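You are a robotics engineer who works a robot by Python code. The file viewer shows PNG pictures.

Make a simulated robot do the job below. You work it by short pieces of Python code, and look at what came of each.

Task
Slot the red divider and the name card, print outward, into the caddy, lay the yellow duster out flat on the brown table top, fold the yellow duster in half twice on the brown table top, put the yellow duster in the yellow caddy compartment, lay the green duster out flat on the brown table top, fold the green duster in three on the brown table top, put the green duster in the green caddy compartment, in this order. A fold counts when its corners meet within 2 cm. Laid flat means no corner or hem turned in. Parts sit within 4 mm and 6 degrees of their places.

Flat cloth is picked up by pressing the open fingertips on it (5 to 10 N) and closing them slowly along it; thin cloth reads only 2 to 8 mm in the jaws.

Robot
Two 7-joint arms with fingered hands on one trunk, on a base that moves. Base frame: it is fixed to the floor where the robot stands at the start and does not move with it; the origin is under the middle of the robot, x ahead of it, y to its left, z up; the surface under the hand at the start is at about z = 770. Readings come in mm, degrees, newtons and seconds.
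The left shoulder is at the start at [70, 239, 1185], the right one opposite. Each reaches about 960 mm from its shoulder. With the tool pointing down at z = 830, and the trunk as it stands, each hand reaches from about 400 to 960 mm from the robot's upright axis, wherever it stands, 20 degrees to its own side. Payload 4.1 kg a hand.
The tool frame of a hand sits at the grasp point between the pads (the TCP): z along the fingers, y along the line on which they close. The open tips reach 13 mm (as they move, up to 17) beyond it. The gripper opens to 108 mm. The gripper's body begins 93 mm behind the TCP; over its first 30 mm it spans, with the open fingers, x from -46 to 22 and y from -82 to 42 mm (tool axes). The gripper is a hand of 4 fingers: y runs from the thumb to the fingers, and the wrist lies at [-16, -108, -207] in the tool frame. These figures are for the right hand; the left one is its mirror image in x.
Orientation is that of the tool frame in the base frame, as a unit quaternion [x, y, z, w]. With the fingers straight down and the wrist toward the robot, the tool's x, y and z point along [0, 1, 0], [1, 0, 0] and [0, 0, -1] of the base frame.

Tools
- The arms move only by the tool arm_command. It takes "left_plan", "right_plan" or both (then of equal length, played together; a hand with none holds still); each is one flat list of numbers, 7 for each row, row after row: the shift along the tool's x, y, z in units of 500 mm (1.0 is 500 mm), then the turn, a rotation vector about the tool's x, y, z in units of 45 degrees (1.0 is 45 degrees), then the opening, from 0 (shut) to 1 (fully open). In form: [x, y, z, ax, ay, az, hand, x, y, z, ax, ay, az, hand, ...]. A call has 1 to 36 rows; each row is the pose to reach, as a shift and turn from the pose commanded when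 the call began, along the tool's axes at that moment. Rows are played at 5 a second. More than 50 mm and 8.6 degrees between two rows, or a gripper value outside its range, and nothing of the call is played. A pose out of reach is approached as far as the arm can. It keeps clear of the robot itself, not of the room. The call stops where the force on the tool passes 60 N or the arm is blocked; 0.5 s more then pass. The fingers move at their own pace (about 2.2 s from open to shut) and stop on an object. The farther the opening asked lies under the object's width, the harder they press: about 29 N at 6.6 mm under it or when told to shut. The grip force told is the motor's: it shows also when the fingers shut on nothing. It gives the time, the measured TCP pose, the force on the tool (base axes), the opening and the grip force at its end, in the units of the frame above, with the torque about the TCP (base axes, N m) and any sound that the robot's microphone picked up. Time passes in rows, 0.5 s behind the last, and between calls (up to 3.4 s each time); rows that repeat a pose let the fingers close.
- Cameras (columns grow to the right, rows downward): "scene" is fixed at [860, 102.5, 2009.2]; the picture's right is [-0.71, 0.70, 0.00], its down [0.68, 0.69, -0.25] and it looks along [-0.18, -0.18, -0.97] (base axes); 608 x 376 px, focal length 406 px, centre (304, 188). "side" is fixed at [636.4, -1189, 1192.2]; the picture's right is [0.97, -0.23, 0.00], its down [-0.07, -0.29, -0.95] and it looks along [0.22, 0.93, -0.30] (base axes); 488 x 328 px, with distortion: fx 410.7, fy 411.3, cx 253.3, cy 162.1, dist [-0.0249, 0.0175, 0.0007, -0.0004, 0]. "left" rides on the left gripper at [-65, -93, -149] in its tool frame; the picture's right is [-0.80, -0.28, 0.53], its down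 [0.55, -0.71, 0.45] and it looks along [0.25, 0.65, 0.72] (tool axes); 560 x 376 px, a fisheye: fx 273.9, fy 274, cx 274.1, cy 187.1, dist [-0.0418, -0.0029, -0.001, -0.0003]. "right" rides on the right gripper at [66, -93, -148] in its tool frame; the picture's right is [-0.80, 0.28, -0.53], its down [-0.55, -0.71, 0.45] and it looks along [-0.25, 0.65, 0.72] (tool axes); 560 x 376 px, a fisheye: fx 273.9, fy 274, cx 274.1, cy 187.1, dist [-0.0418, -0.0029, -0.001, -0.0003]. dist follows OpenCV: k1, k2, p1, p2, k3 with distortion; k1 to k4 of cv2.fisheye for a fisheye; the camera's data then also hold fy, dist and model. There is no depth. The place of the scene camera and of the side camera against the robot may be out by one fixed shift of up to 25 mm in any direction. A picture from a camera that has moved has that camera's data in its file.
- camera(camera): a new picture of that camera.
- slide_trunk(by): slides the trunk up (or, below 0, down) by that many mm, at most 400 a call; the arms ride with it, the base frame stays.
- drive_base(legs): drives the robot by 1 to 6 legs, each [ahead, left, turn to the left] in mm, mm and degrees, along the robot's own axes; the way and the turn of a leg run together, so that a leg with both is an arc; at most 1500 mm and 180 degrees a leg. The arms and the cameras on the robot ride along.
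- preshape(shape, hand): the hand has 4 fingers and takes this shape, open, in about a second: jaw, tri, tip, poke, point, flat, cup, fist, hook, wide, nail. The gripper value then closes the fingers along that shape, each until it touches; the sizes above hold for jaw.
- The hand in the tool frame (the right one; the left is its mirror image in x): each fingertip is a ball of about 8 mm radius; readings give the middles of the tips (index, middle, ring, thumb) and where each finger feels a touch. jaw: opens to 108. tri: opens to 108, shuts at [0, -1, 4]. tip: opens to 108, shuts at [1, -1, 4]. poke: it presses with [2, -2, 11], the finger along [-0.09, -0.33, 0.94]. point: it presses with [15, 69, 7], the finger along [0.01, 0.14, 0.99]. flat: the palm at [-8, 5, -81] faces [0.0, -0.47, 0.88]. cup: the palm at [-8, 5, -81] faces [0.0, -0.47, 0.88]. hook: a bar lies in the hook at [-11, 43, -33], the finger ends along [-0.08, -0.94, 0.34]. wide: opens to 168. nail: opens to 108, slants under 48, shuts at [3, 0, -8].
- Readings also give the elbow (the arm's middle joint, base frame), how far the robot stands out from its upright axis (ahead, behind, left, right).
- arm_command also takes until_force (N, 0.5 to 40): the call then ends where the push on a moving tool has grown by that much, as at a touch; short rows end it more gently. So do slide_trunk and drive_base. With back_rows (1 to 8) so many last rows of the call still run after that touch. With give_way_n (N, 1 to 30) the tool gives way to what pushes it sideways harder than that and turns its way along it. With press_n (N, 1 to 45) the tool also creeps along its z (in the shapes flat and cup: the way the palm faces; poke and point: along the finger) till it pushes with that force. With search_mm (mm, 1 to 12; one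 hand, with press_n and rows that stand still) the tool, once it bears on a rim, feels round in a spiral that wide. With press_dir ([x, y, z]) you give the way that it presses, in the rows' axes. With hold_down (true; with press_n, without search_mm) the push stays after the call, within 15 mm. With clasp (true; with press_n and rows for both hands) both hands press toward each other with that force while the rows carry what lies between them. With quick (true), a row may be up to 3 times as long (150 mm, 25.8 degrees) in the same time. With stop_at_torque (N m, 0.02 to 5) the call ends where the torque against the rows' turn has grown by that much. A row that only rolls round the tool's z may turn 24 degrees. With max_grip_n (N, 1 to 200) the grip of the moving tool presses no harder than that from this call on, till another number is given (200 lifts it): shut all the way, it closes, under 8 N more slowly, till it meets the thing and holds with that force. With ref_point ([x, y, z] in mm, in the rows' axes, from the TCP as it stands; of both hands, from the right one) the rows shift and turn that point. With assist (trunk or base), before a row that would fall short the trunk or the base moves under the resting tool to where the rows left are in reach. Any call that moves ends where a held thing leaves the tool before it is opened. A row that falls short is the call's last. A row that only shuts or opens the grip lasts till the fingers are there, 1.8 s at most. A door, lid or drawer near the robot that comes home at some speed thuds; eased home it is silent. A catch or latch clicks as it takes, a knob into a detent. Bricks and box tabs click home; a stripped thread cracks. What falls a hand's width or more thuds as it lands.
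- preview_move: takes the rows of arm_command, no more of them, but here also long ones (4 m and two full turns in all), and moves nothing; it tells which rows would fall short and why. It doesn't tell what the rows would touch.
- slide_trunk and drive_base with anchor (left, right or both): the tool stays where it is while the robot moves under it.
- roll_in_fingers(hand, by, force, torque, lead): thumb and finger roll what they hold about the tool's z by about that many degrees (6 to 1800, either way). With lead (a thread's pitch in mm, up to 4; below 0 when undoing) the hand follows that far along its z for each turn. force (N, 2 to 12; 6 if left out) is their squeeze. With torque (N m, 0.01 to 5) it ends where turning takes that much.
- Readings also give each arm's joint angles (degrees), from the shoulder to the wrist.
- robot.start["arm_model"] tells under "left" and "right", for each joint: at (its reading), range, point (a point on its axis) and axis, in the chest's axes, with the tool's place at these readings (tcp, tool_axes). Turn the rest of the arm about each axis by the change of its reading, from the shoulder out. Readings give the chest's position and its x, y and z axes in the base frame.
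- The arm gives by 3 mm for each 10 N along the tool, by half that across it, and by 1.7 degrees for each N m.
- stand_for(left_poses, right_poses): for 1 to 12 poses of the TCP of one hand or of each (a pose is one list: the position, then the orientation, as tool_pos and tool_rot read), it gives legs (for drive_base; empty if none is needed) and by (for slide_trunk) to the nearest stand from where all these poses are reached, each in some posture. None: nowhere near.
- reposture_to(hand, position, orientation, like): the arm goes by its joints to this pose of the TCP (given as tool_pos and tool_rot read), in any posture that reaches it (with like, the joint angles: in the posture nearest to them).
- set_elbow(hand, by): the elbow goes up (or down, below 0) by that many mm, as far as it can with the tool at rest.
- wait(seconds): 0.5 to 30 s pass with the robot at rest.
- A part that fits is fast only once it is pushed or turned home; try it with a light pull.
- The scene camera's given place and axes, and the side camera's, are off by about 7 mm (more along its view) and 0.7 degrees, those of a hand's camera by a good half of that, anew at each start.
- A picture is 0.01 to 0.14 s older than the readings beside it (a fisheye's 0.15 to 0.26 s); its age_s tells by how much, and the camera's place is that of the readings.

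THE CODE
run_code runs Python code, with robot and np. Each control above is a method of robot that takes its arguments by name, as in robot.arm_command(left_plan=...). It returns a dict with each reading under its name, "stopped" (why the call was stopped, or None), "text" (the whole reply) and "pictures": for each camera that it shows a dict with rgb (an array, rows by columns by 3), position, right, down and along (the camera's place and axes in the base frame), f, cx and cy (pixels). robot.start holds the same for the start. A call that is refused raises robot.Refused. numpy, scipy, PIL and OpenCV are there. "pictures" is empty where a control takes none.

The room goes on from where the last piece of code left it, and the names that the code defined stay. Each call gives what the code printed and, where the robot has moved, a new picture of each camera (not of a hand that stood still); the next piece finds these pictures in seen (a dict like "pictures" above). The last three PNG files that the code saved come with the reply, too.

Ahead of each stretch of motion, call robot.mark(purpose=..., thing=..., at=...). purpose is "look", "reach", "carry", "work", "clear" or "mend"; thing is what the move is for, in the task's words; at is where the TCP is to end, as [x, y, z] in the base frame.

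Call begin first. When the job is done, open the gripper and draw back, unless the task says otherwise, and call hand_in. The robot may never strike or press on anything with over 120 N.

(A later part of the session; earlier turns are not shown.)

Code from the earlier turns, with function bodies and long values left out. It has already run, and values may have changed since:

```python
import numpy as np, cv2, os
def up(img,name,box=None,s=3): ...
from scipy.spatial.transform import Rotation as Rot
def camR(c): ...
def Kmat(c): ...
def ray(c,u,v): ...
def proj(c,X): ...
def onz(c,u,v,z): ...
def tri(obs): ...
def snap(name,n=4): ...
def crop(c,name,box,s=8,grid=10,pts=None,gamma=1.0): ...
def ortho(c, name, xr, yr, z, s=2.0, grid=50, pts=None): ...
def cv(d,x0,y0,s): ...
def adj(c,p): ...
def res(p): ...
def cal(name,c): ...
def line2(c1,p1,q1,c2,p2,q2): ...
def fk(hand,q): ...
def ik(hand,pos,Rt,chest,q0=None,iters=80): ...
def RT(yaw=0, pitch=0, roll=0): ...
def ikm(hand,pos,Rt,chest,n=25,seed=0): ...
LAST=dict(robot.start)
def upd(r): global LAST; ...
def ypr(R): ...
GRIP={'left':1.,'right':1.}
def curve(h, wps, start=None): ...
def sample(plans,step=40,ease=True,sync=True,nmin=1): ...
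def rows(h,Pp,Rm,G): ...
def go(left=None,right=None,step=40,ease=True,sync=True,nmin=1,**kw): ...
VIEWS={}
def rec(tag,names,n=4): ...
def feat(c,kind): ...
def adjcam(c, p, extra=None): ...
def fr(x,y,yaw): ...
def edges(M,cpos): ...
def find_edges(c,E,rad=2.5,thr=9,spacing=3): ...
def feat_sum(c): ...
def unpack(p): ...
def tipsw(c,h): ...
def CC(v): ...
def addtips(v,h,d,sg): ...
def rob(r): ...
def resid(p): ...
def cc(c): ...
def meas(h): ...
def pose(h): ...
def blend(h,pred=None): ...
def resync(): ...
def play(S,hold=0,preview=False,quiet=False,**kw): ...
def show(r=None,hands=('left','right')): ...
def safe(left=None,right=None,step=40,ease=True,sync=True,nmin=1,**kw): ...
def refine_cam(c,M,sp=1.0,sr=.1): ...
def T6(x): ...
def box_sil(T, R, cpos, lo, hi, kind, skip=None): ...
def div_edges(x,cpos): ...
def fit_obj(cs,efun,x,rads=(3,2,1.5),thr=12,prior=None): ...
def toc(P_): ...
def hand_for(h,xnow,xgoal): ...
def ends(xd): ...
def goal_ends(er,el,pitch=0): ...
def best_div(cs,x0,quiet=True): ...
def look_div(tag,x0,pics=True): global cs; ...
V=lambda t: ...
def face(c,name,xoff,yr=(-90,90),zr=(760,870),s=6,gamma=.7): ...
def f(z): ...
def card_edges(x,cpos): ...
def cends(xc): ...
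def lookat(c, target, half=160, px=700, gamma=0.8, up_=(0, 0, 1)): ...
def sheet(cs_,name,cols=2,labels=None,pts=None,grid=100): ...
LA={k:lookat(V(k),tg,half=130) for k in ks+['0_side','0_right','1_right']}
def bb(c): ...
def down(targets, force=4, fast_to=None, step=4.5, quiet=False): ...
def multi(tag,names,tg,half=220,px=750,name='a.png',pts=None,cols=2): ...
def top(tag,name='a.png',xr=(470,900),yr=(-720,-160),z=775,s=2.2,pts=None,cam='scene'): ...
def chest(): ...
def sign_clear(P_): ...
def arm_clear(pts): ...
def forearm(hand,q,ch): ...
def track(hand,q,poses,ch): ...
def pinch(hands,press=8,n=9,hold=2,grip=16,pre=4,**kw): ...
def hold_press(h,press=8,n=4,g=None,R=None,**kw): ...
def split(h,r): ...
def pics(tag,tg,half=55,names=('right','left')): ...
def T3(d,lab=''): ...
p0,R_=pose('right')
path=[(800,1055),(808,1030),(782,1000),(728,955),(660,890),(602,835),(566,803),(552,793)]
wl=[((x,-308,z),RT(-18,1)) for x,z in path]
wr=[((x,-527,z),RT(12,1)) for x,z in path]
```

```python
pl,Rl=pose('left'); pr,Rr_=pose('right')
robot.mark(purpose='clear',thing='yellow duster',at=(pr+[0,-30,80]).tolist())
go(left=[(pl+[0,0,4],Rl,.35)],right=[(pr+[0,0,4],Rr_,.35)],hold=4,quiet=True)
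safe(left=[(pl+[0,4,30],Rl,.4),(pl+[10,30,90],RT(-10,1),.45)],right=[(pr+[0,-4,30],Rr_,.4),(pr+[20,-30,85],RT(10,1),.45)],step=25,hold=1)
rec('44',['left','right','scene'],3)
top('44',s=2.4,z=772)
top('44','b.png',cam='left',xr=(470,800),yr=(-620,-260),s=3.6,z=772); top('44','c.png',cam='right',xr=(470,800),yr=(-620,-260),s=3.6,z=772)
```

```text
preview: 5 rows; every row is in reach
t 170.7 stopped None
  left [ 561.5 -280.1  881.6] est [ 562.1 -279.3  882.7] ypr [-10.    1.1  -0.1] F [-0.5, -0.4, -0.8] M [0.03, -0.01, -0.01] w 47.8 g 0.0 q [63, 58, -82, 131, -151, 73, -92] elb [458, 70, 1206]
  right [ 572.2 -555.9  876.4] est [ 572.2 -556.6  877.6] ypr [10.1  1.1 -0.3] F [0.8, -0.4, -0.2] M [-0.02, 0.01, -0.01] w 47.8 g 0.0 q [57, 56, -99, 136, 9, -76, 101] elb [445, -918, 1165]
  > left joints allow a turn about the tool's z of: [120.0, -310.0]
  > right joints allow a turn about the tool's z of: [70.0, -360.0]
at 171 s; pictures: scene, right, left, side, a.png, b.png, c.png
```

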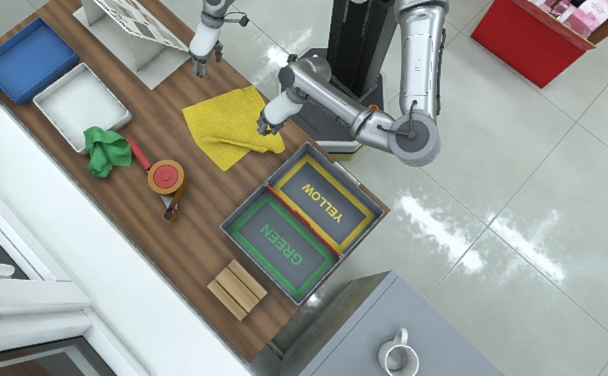

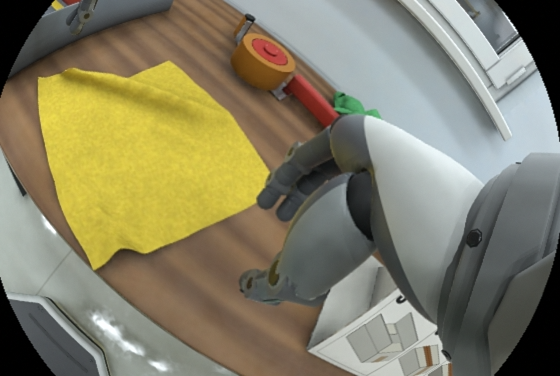

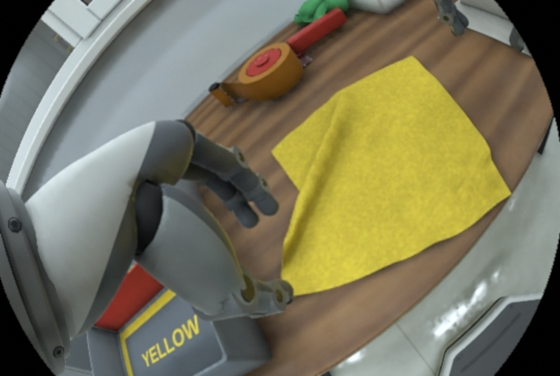

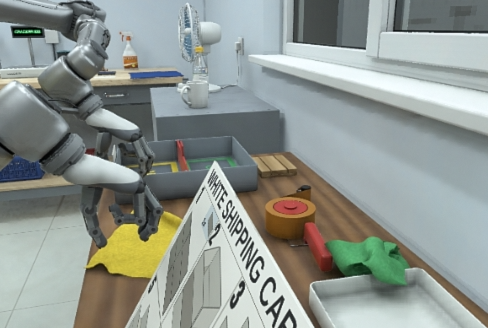

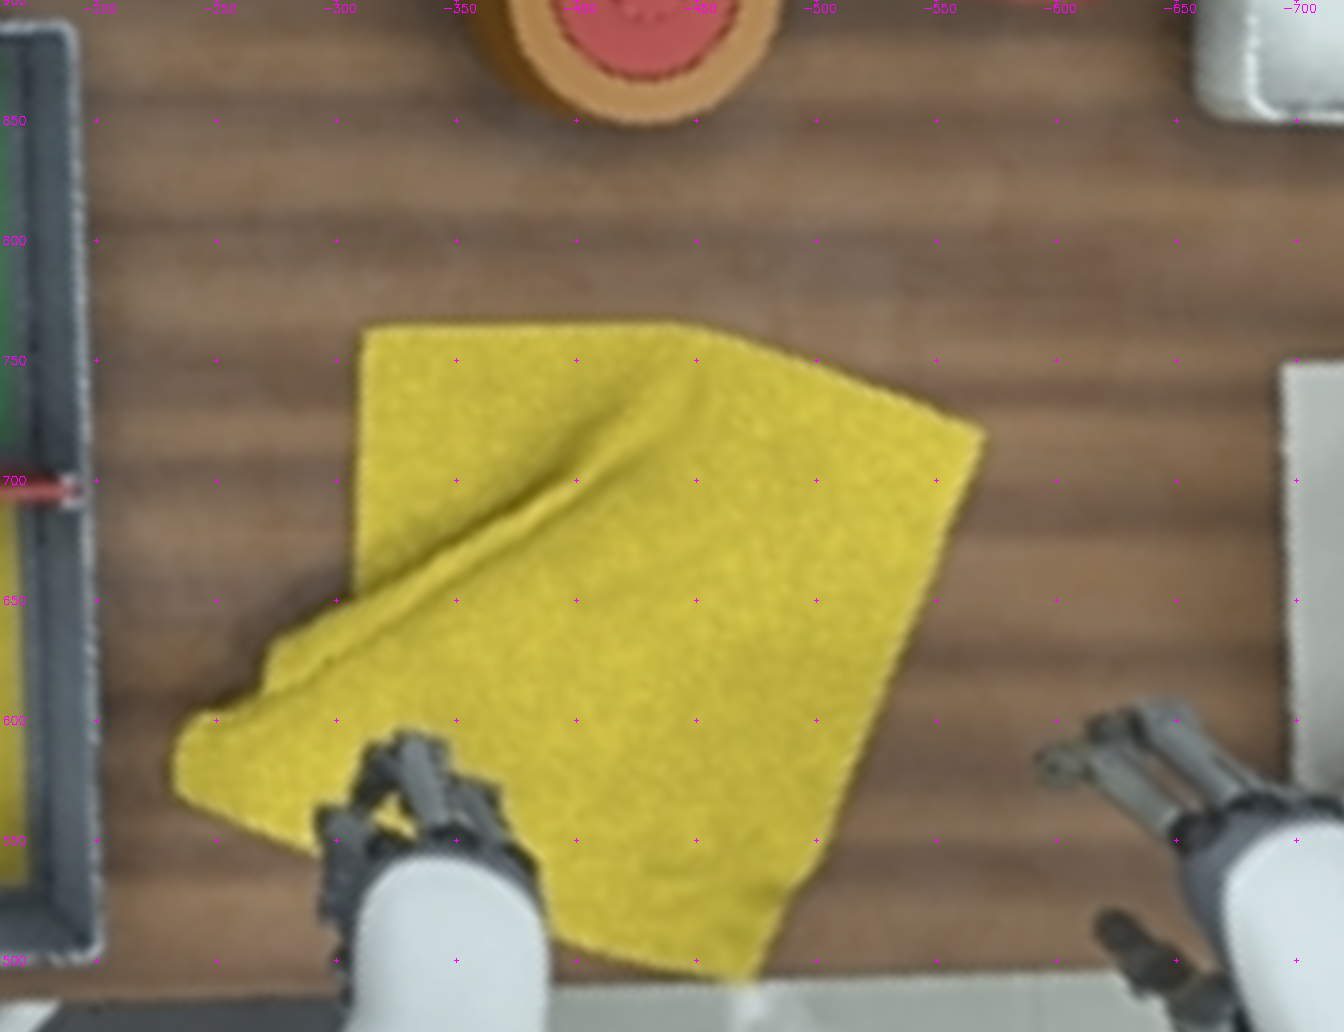

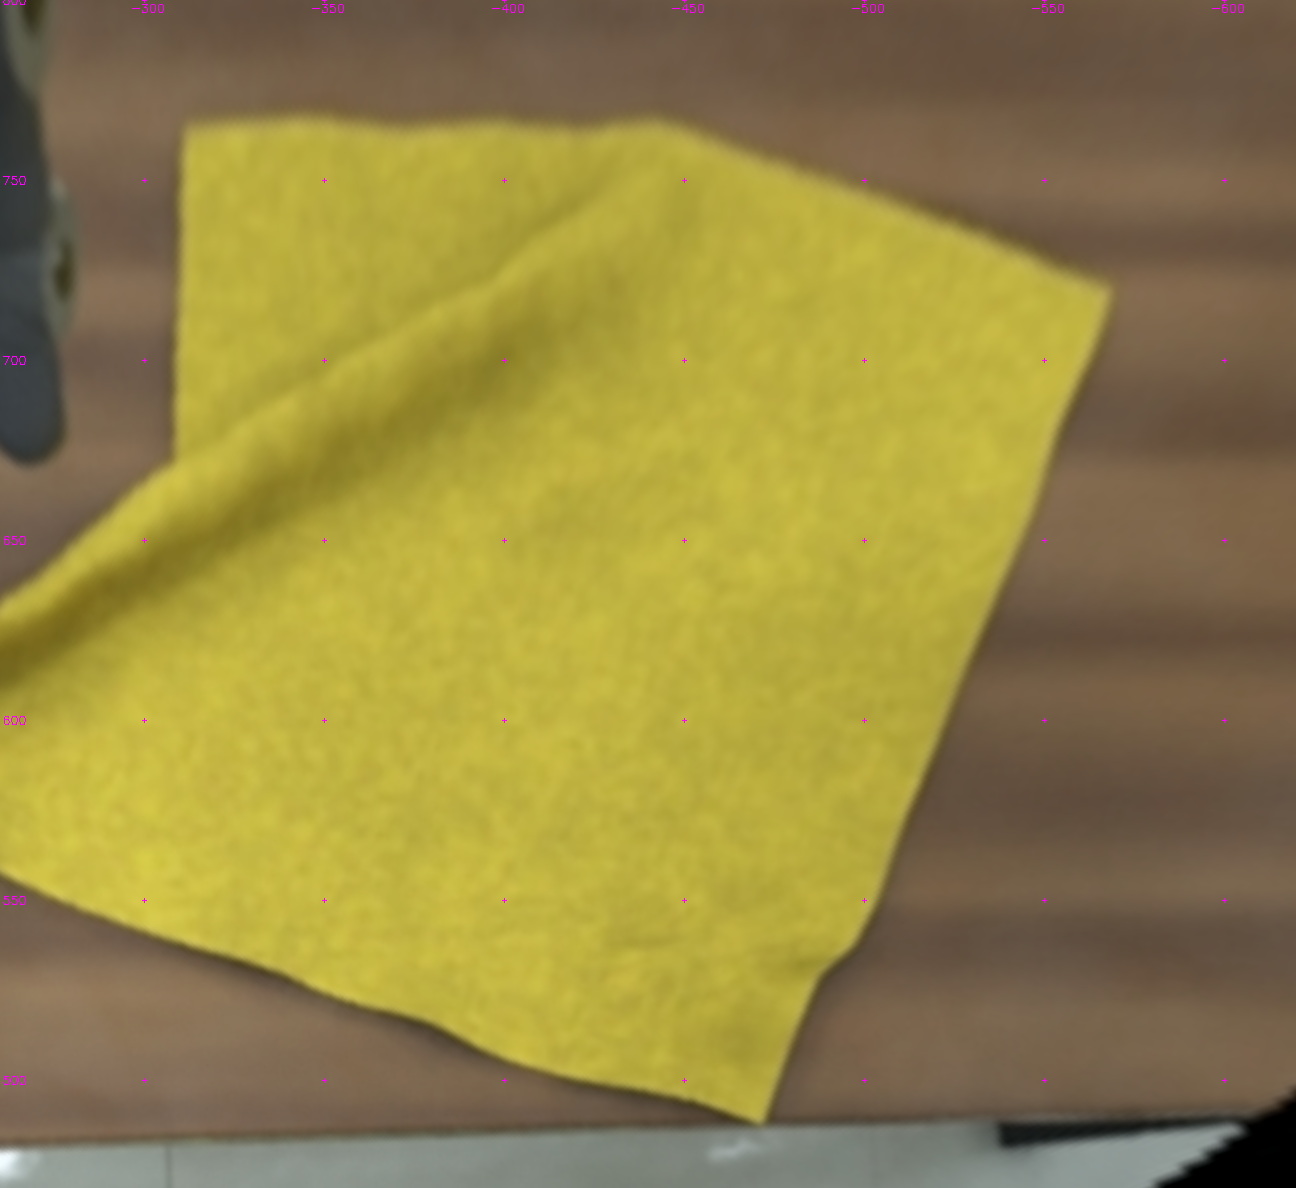

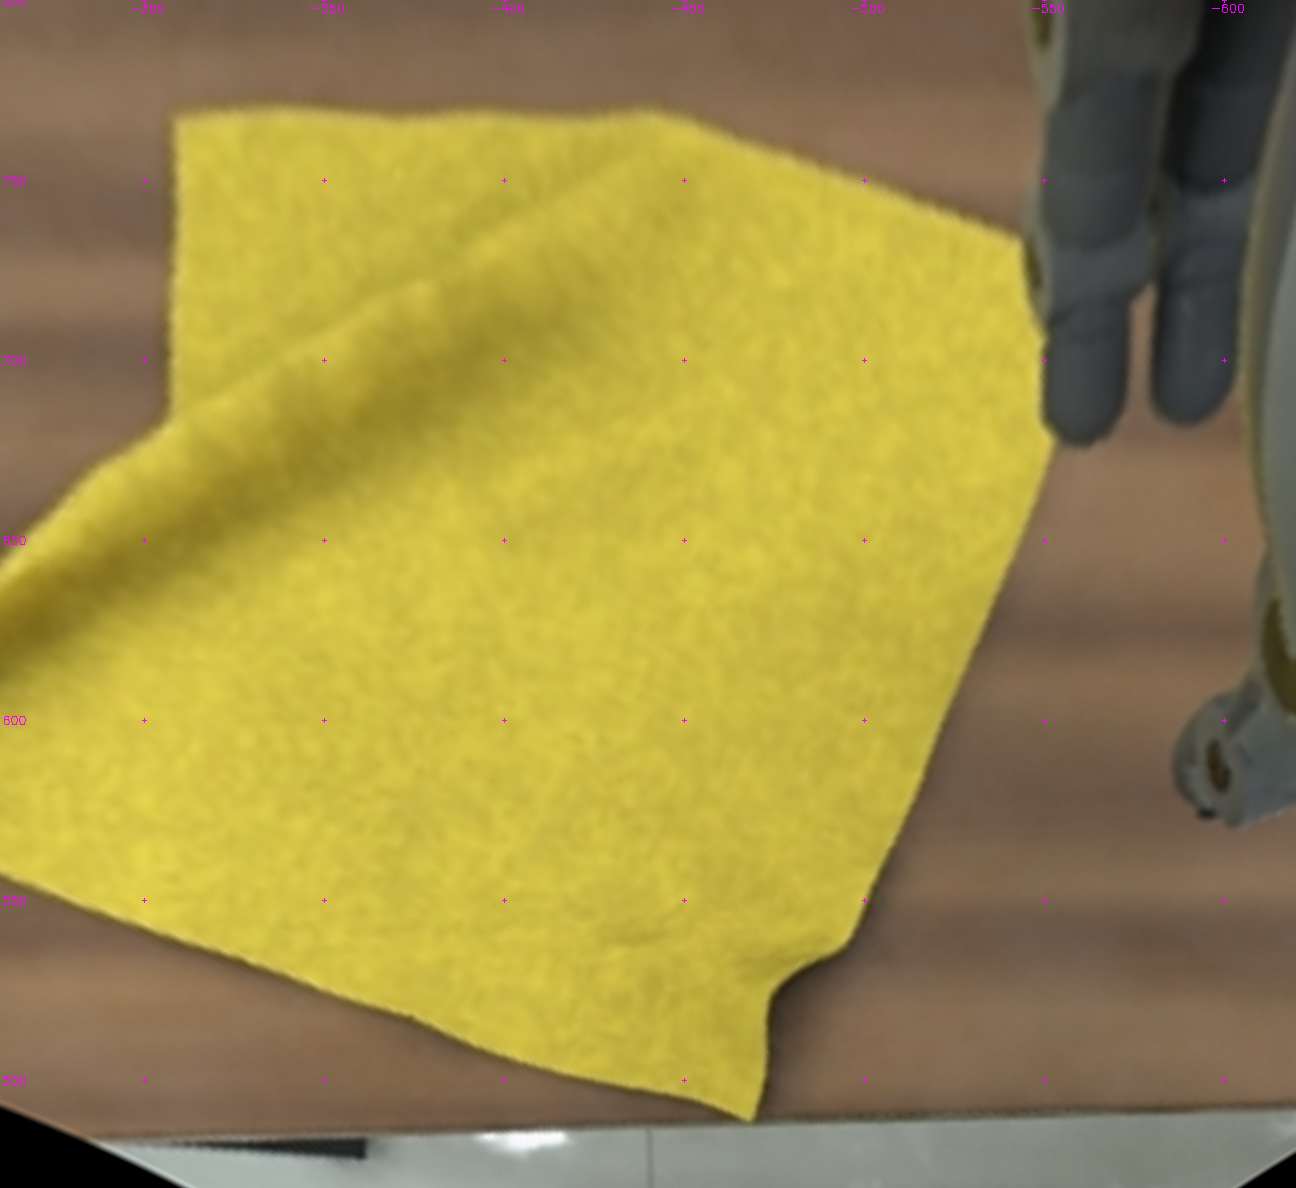

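```python
import inspect
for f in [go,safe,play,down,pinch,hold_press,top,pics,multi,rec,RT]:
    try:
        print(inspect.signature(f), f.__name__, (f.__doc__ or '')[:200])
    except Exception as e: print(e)
rec('45',['scene','side','left','right'],3)
print([k for k in VIEWS if k.startswith('45')])
print(pose('left'),pose('right'))
```

```text
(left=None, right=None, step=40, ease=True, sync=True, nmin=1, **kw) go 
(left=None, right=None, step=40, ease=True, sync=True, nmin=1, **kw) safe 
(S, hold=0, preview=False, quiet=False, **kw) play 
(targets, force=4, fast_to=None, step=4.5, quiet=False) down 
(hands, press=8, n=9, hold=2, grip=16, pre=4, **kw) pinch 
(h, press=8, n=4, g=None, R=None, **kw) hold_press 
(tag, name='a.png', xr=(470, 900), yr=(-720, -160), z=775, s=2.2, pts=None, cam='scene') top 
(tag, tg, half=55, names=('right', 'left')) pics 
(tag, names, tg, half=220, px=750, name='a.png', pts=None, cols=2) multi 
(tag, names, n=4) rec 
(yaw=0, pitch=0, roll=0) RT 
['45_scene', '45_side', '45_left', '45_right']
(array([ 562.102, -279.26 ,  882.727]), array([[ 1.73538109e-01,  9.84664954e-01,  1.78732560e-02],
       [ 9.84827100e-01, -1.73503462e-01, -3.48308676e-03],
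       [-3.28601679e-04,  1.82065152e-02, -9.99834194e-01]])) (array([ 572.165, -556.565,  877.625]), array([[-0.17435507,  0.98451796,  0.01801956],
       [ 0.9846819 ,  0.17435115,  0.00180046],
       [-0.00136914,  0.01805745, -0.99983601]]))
at 171 s; pictures: none, as the robot has not moved
```

```python
top('45','a.png',xr=(440,900),yr=(-700,-130),s=2.0)
multi('45',['left','right'],(630,-400,775),half=260,px=750,name='b.png')
from PIL import Image
Image.fromarray(VIEWS['45_scene']['rgb'].astype(np.uint8)).resize((1216,752),Image.LANCZOS).save('c.png')
```

```text
at 171 s; pictures: a.png, b.png, c.png
```

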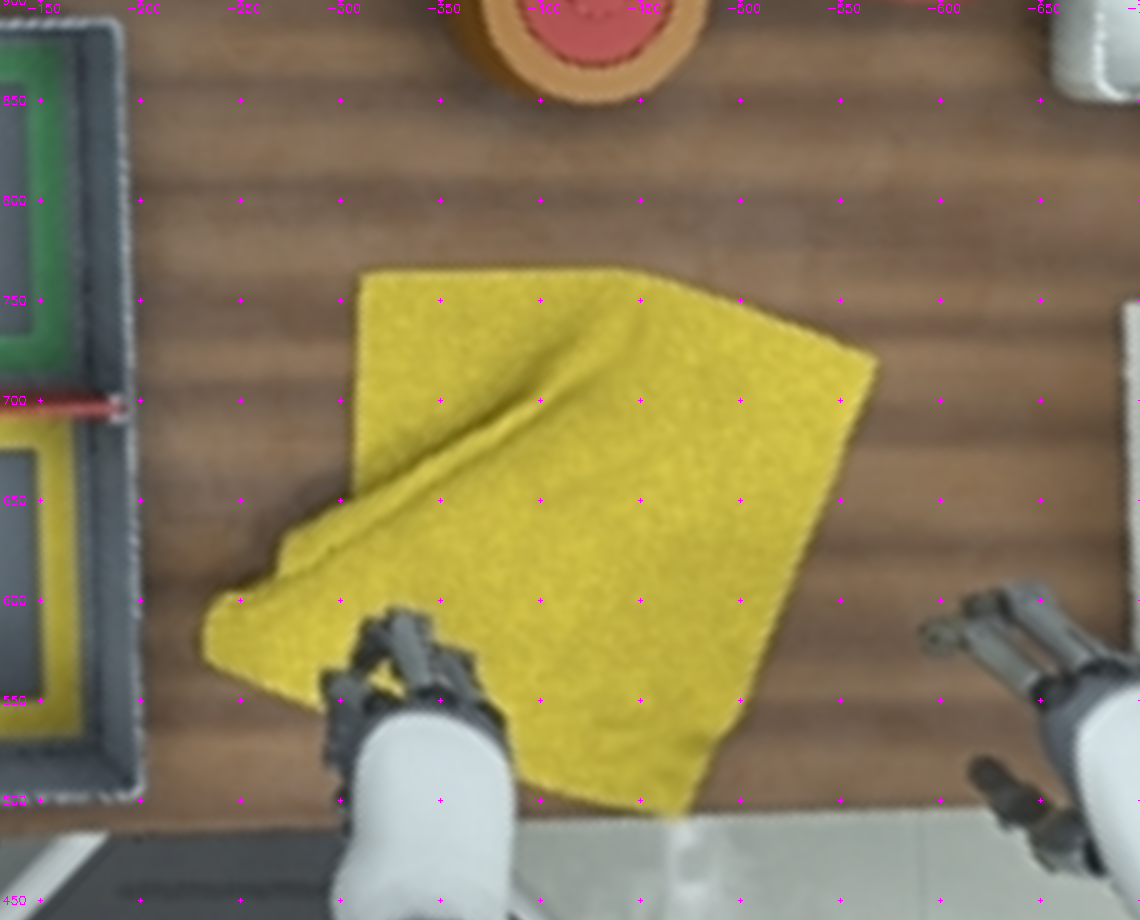

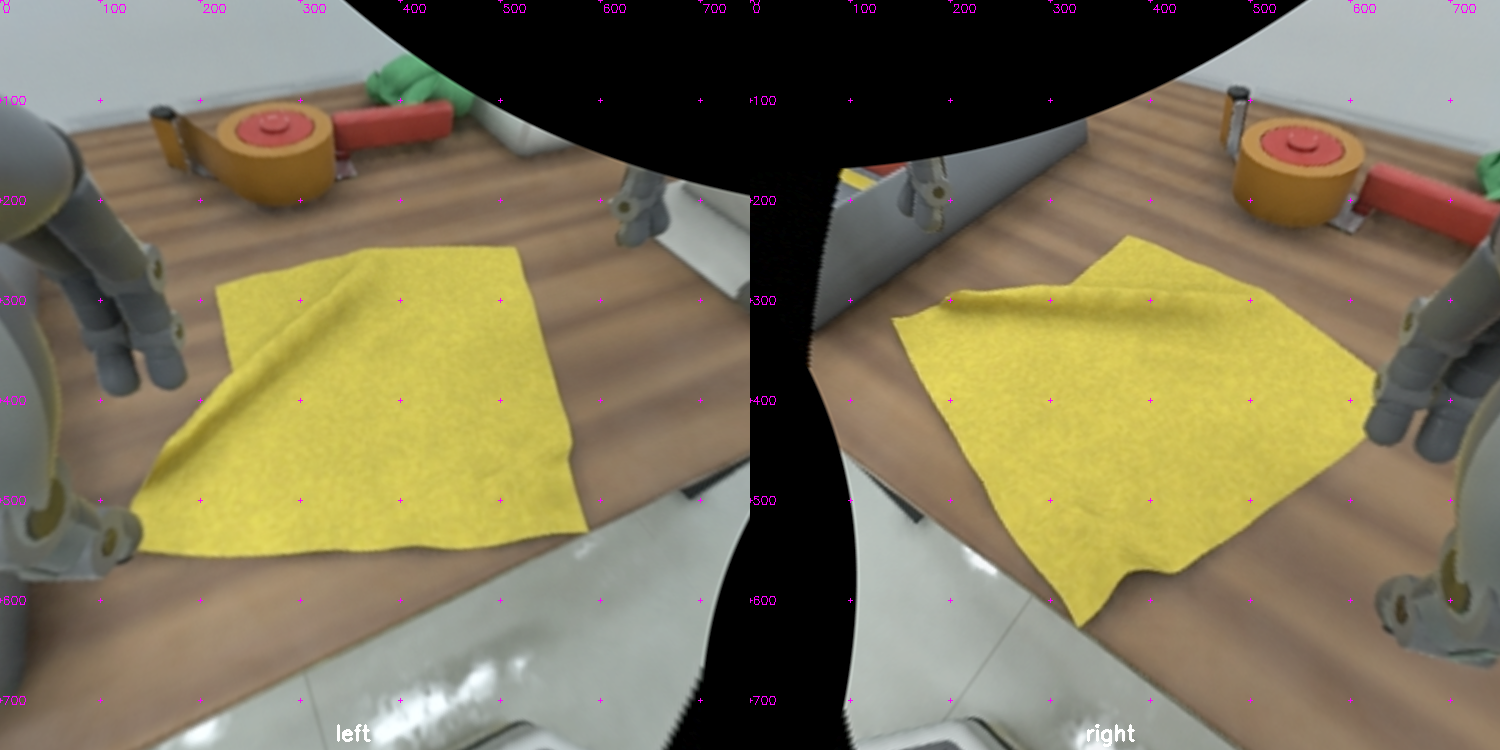

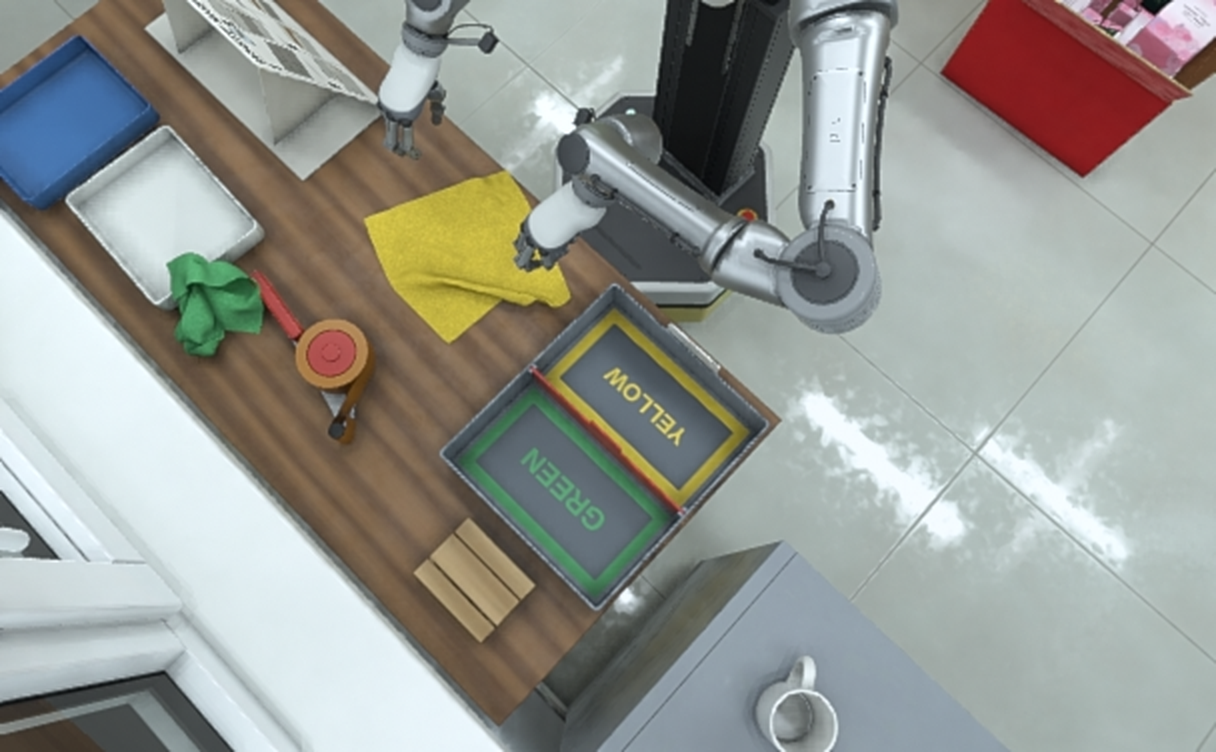

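```python
multi('45',['left','right'],(520,-480,775),half=55,px=700,name='a.png')
multi('45',['scene','right','side'],(585,-250,780),half=70,px=600,name='b.png',cols=3)
top('45','c.png',xr=(460,800),yr=(-620,-220),s=2.6,cam='left',z=773)
```

```text
at 171 s; pictures: a.png, b.png, c.png
```

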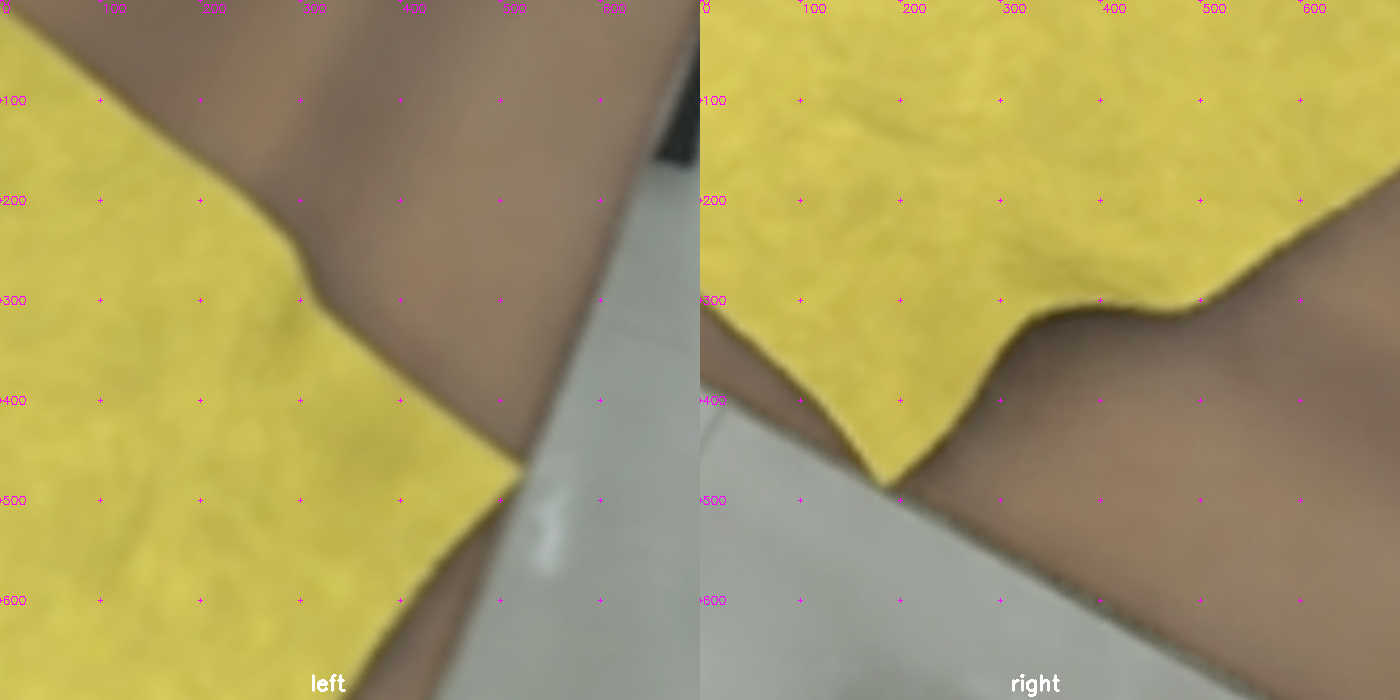

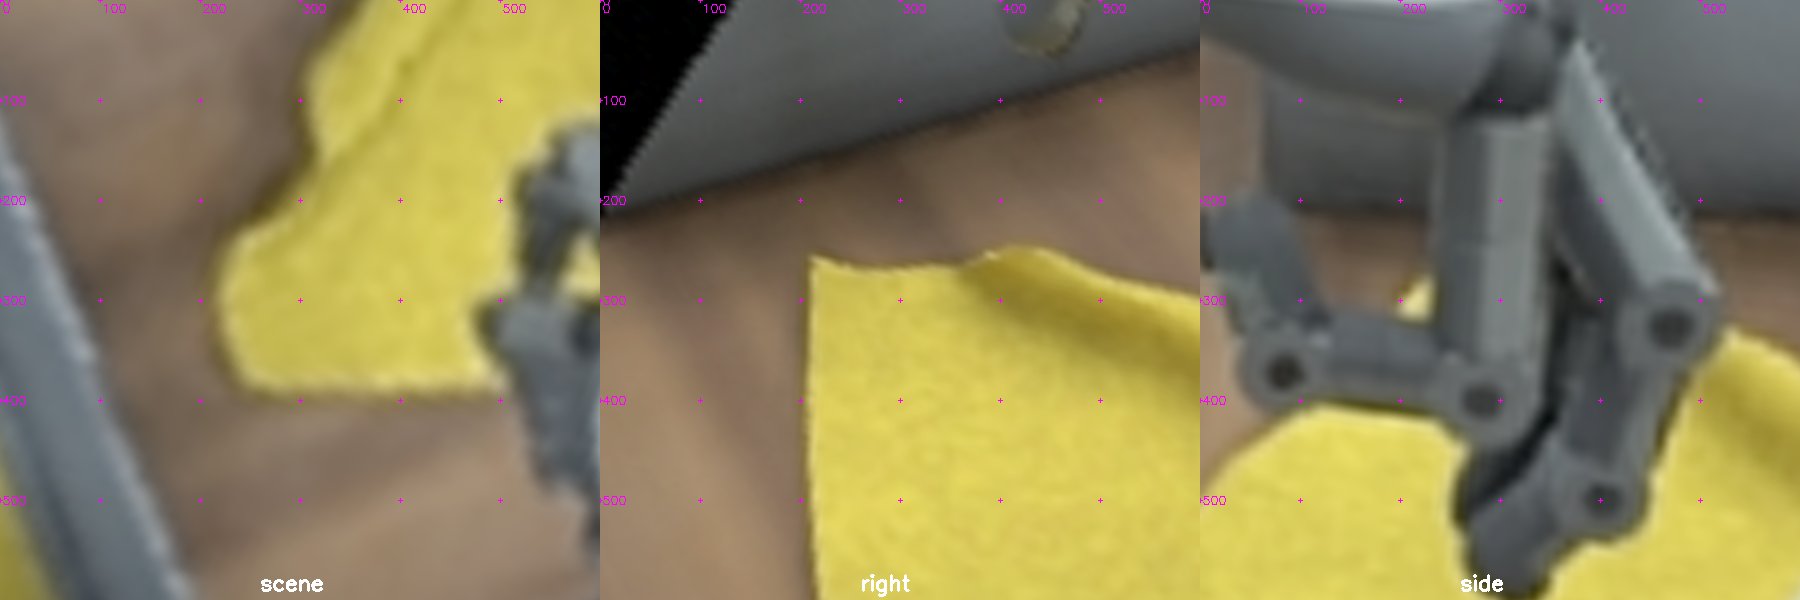

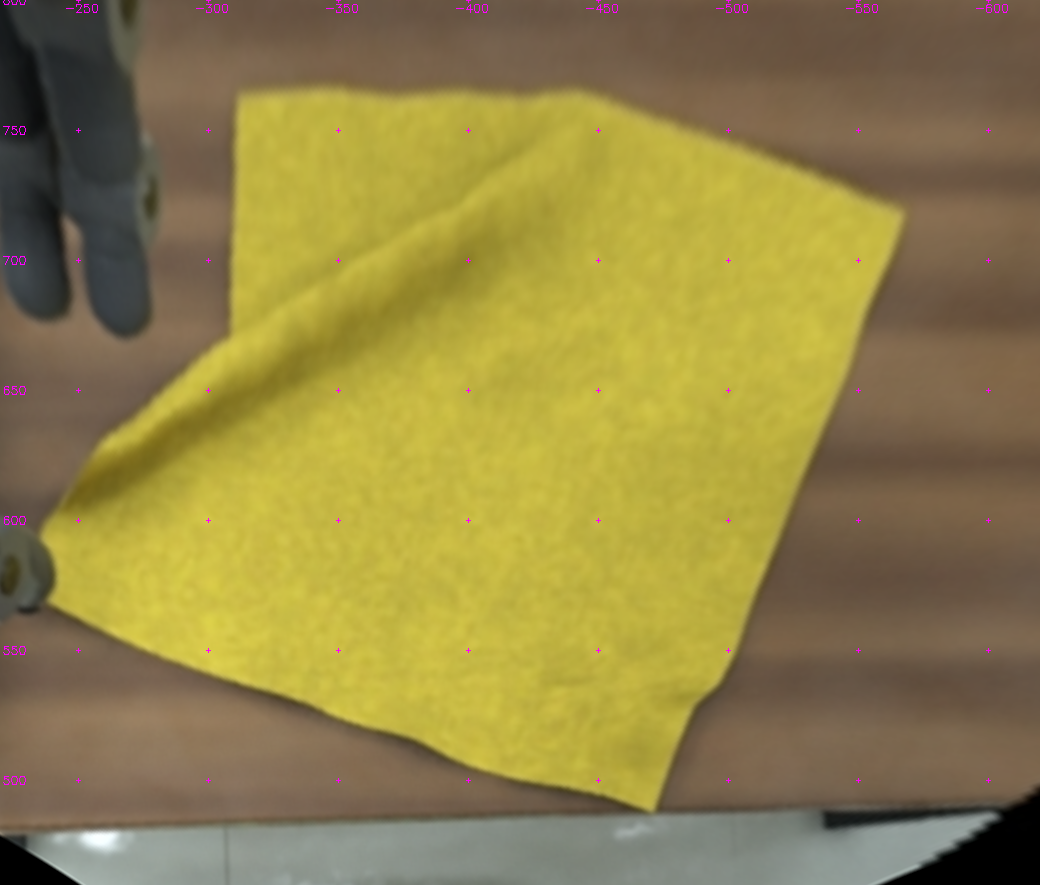

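```python
RL=RT(-5,-3); RR=RT(-8,-3)
cL=np.array([745,-330.]); cR=np.array([513,-461.])
def tcp_for(c,R,z,off=10): 
    y=R[:2,1]; return np.r_[c-off*y,z]
robot.mark(purpose='reach',thing='yellow duster',at=tcp_for(cL,RL,785).tolist())
safe(left=[((690,-318,850),RL,.2),(tcp_for(cL,RL,800),RL,.12)],right=[((520,-480,830),RR,.2),(tcp_for(cR,RR,800),RR,.12)])
r=down({'left':(tcp_for(cL,RL,780),RL,.12),'right':(tcp_for(cR,RR,780),RR,.12)},force=2.5)
rec('46',['scene','left','right'],2)
LA['a']=lookat(V('46_left'),(745,-330,775),half=60,px=700); LA['b']=lookat(V('46_right'),(513,-461,775),half=60,px=700)
sheet([LA['a'],LA['b']],'a.png',cols=2)
```

```text
preview: 7 rows; every row is in reach
t 172.7 stopped None
  left [ 736.6 -329.8  798.8] est [ 735.5 -329.3  799.6] ypr [-5.4 -3.2 -0.2] F [0.7, 0.1, 0.7] M [0.0, 0.0, 0.01] w 15.9 g 3.3 q [66, 40, -84, 87, -138, 55, -107] elb [515, -33, 1165]
  right [ 504.4 -459.5  799.7] est [ 503.5 -459.6  799.9] ypr [-7.9 -3.3  0. ] F [-0.4, -0.5, 0.8] M [0.0, -0.02, -0.01] w 16.0 g 6.8 q [50, 31, -100, 128, 11, -102, 121] elb [467, -793, 1046]
  > left joints allow a turn about the tool's z of: [30.0, -130.0]
  > right joints allow a turn about the tool's z of: [40.0, -180.0]
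t 174.3 stopped stopped in row 5 (right hand): the force on the tool changed by as much as was asked; the commanded pose now lies on the row's line, as far along as the tool got
  left [ 735.  -329.4  784.5] est [ 735.  -329.4  784.5] ypr [-4.9 -3.1 -0.3] F [-0.2, -0.4, -0.1] M [0.02, 0.02, -0.01] w 9.7 g 0.0 q [65, 39, -84, 85, -140, 54, -106] elb [517, -36, 1161]
  right [ 502.9 -459.9  784.8] est [ 502.9 -459.9  784.8] ypr [-7.9 -3.3  0. ] F [-0.3, -0.6, 1.6] M [0.02, -0.01, 0.02] w 11.9 g 0.0 q [48, 31, -101, 126, 10, -100, 120] elb [457, -792, 1032]
  > left joints allow a turn about the tool's z of: [30.0, -130.0]
  > right joints allow a turn about the tool's z of: [40.0, -180.0]
  > stopped in row 5 (right hand): the force on the tool changed by as much as was asked; the commanded pose now lies on the row's line, as far along as the tool got
at 174 s; pictures: scene, right, left, side, a.png
```

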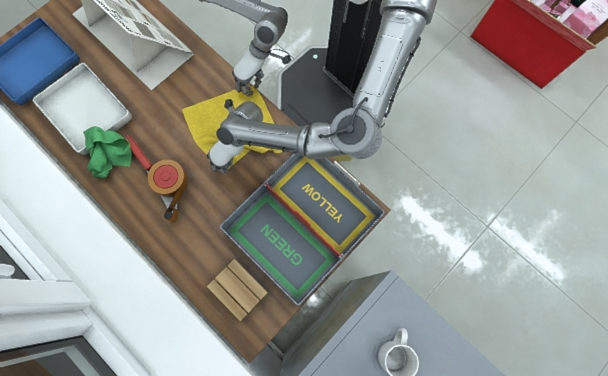

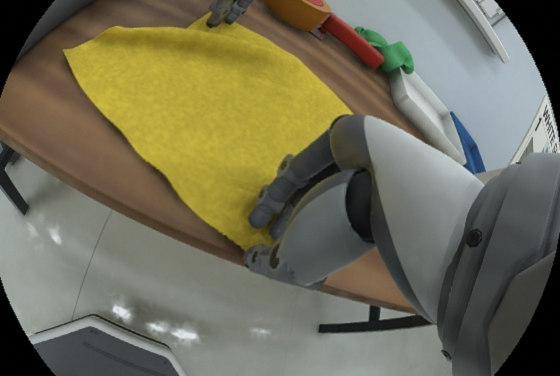

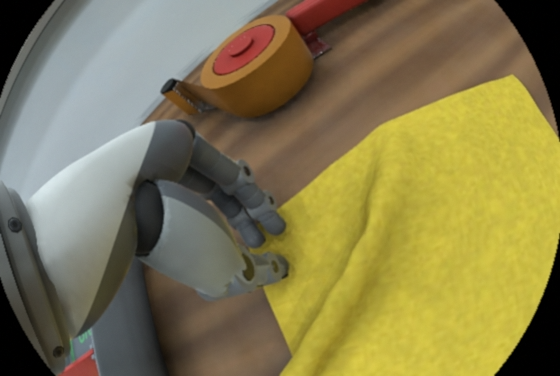

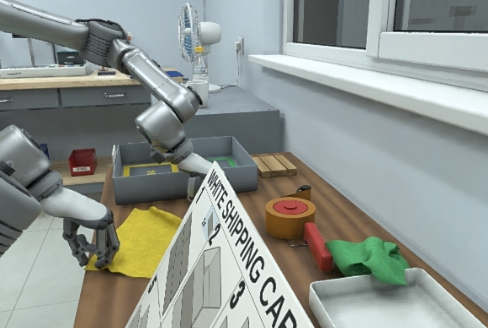

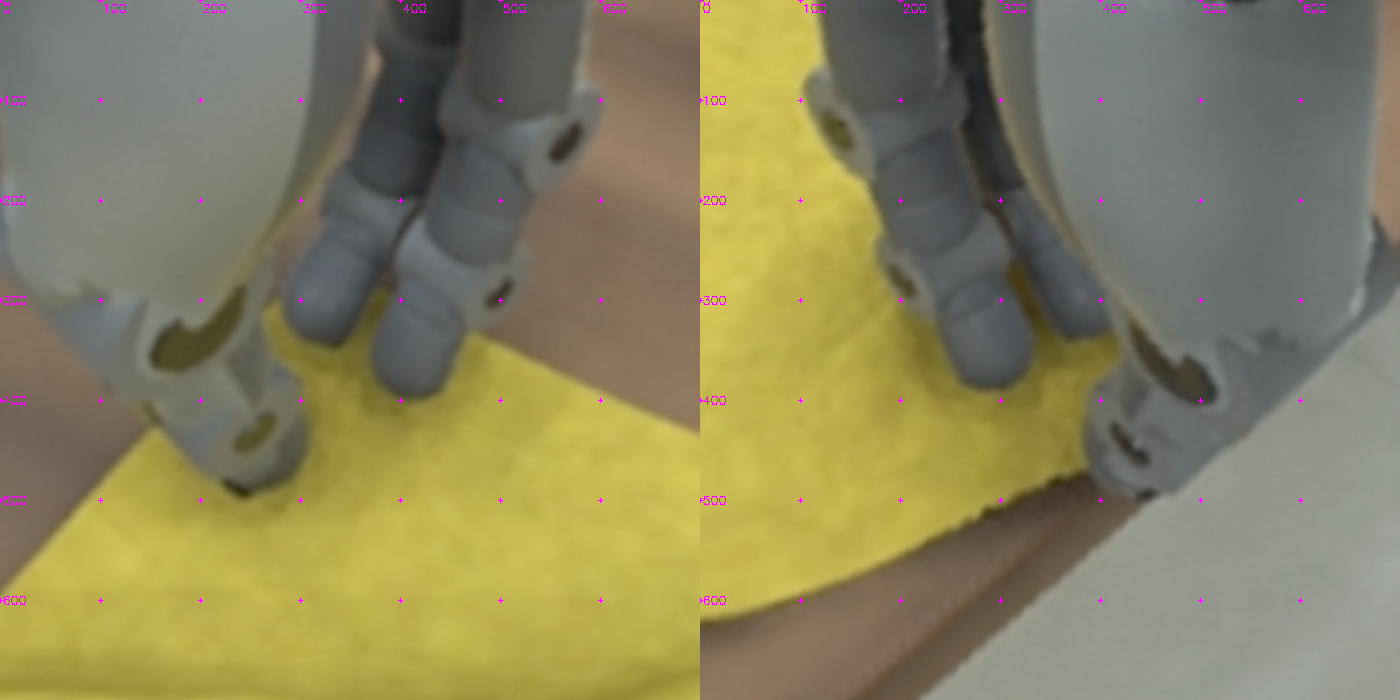

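```python
def drag(W,n,pre=3,press=4,hold=0,**kw):
    # W: {hand:[(xy,yaw_change)...]} in the plane; rows at present height; smooth
    S={}
    for h,w in W.items():
        p0,Rs=pose(h)
        pts=np.array([p0[:2]]+[np.array(a[0],float) for a in w]); yw=np.array([0]+[a[1] for a in w],float)
        s=np.arange(1,n+1)/n; s=.5*s+.5*(s*s*(3-2*s)); k=np.linspace(0,1,len(pts))
        if len(pts)>2:
            from scipy.interpolate import CubicSpline
            xy=CubicSpline(k,pts,bc_type='natural')(s); y_=CubicSpline(k,yw,bc_type='natural')(s)
        else:
            xy=pts[0]+(pts[1]-pts[0])*s[:,None]; y_=yw[1]*s
        xy=np.vstack([[pts[0]]*pre,xy]) if pre else xy; y_=np.r_[[0]*pre,y_]
        Pp=np.c_[xy,np.full(len(xy),p0[2])]
        Rm=np.array([Rot.from_euler('z',a,degrees=True).as_matrix()@Rs for a in y_])
        S[h]=(Pp,Rm,np.full(len(Pp),GRIP[h]))
    if play(S,preview=True): return play(S,press_n=press,hold=hold,**kw)
tl=np.array([793,-331])-13*RT(-26)[:2,1]
robot.mark(purpose='work',thing='yellow duster',at=[float(tl[0]),float(tl[1]),784])
r=drag({'left':[(tl,-21)],'right':[((507,-460),0)]},n=8,pre=4,press=4)
rec('47',['scene','left','right'],2)
multi('47',['left','right'],(650,-380,775),half=220,px=750,name='a.png')
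top('47','b.png',xr=(440,900),yr=(-700,-130),s=1.8)
```

```text
preview: 12 rows; every row is in reach
t 177.2 stopped None
  left [ 782.5 -325.6  786.4] est [ 782.5 -325.6  786.4] ypr [-26.2  -3.   -0.2] F [-1.4, 0.0, 5.4] M [-0.05, -0.04, 0.0] w 13.9 g 0.1 q [68, 38, -90, 70, -115, 32, -146] elb [523, -42, 1172]
  right [ 506.7 -459.3  784.3] est [ 506.7 -459.3  784.3] ypr [-7.8 -3.2  0. ] F [-1.5, 0.0, 4.4] M [0.02, -0.04, -0.01] w 13.1 g 0.0 q [49, 31, -100, 125, 10, -99, 120] elb [462, -797, 1041]
  > left joints allow a turn about the tool's z of: [0.0, -120.0]
  > right joints allow a turn about the tool's z of: [50.0, -300.0]
at 177 s; pictures: scene, right, left, side, a.png, b.png
```

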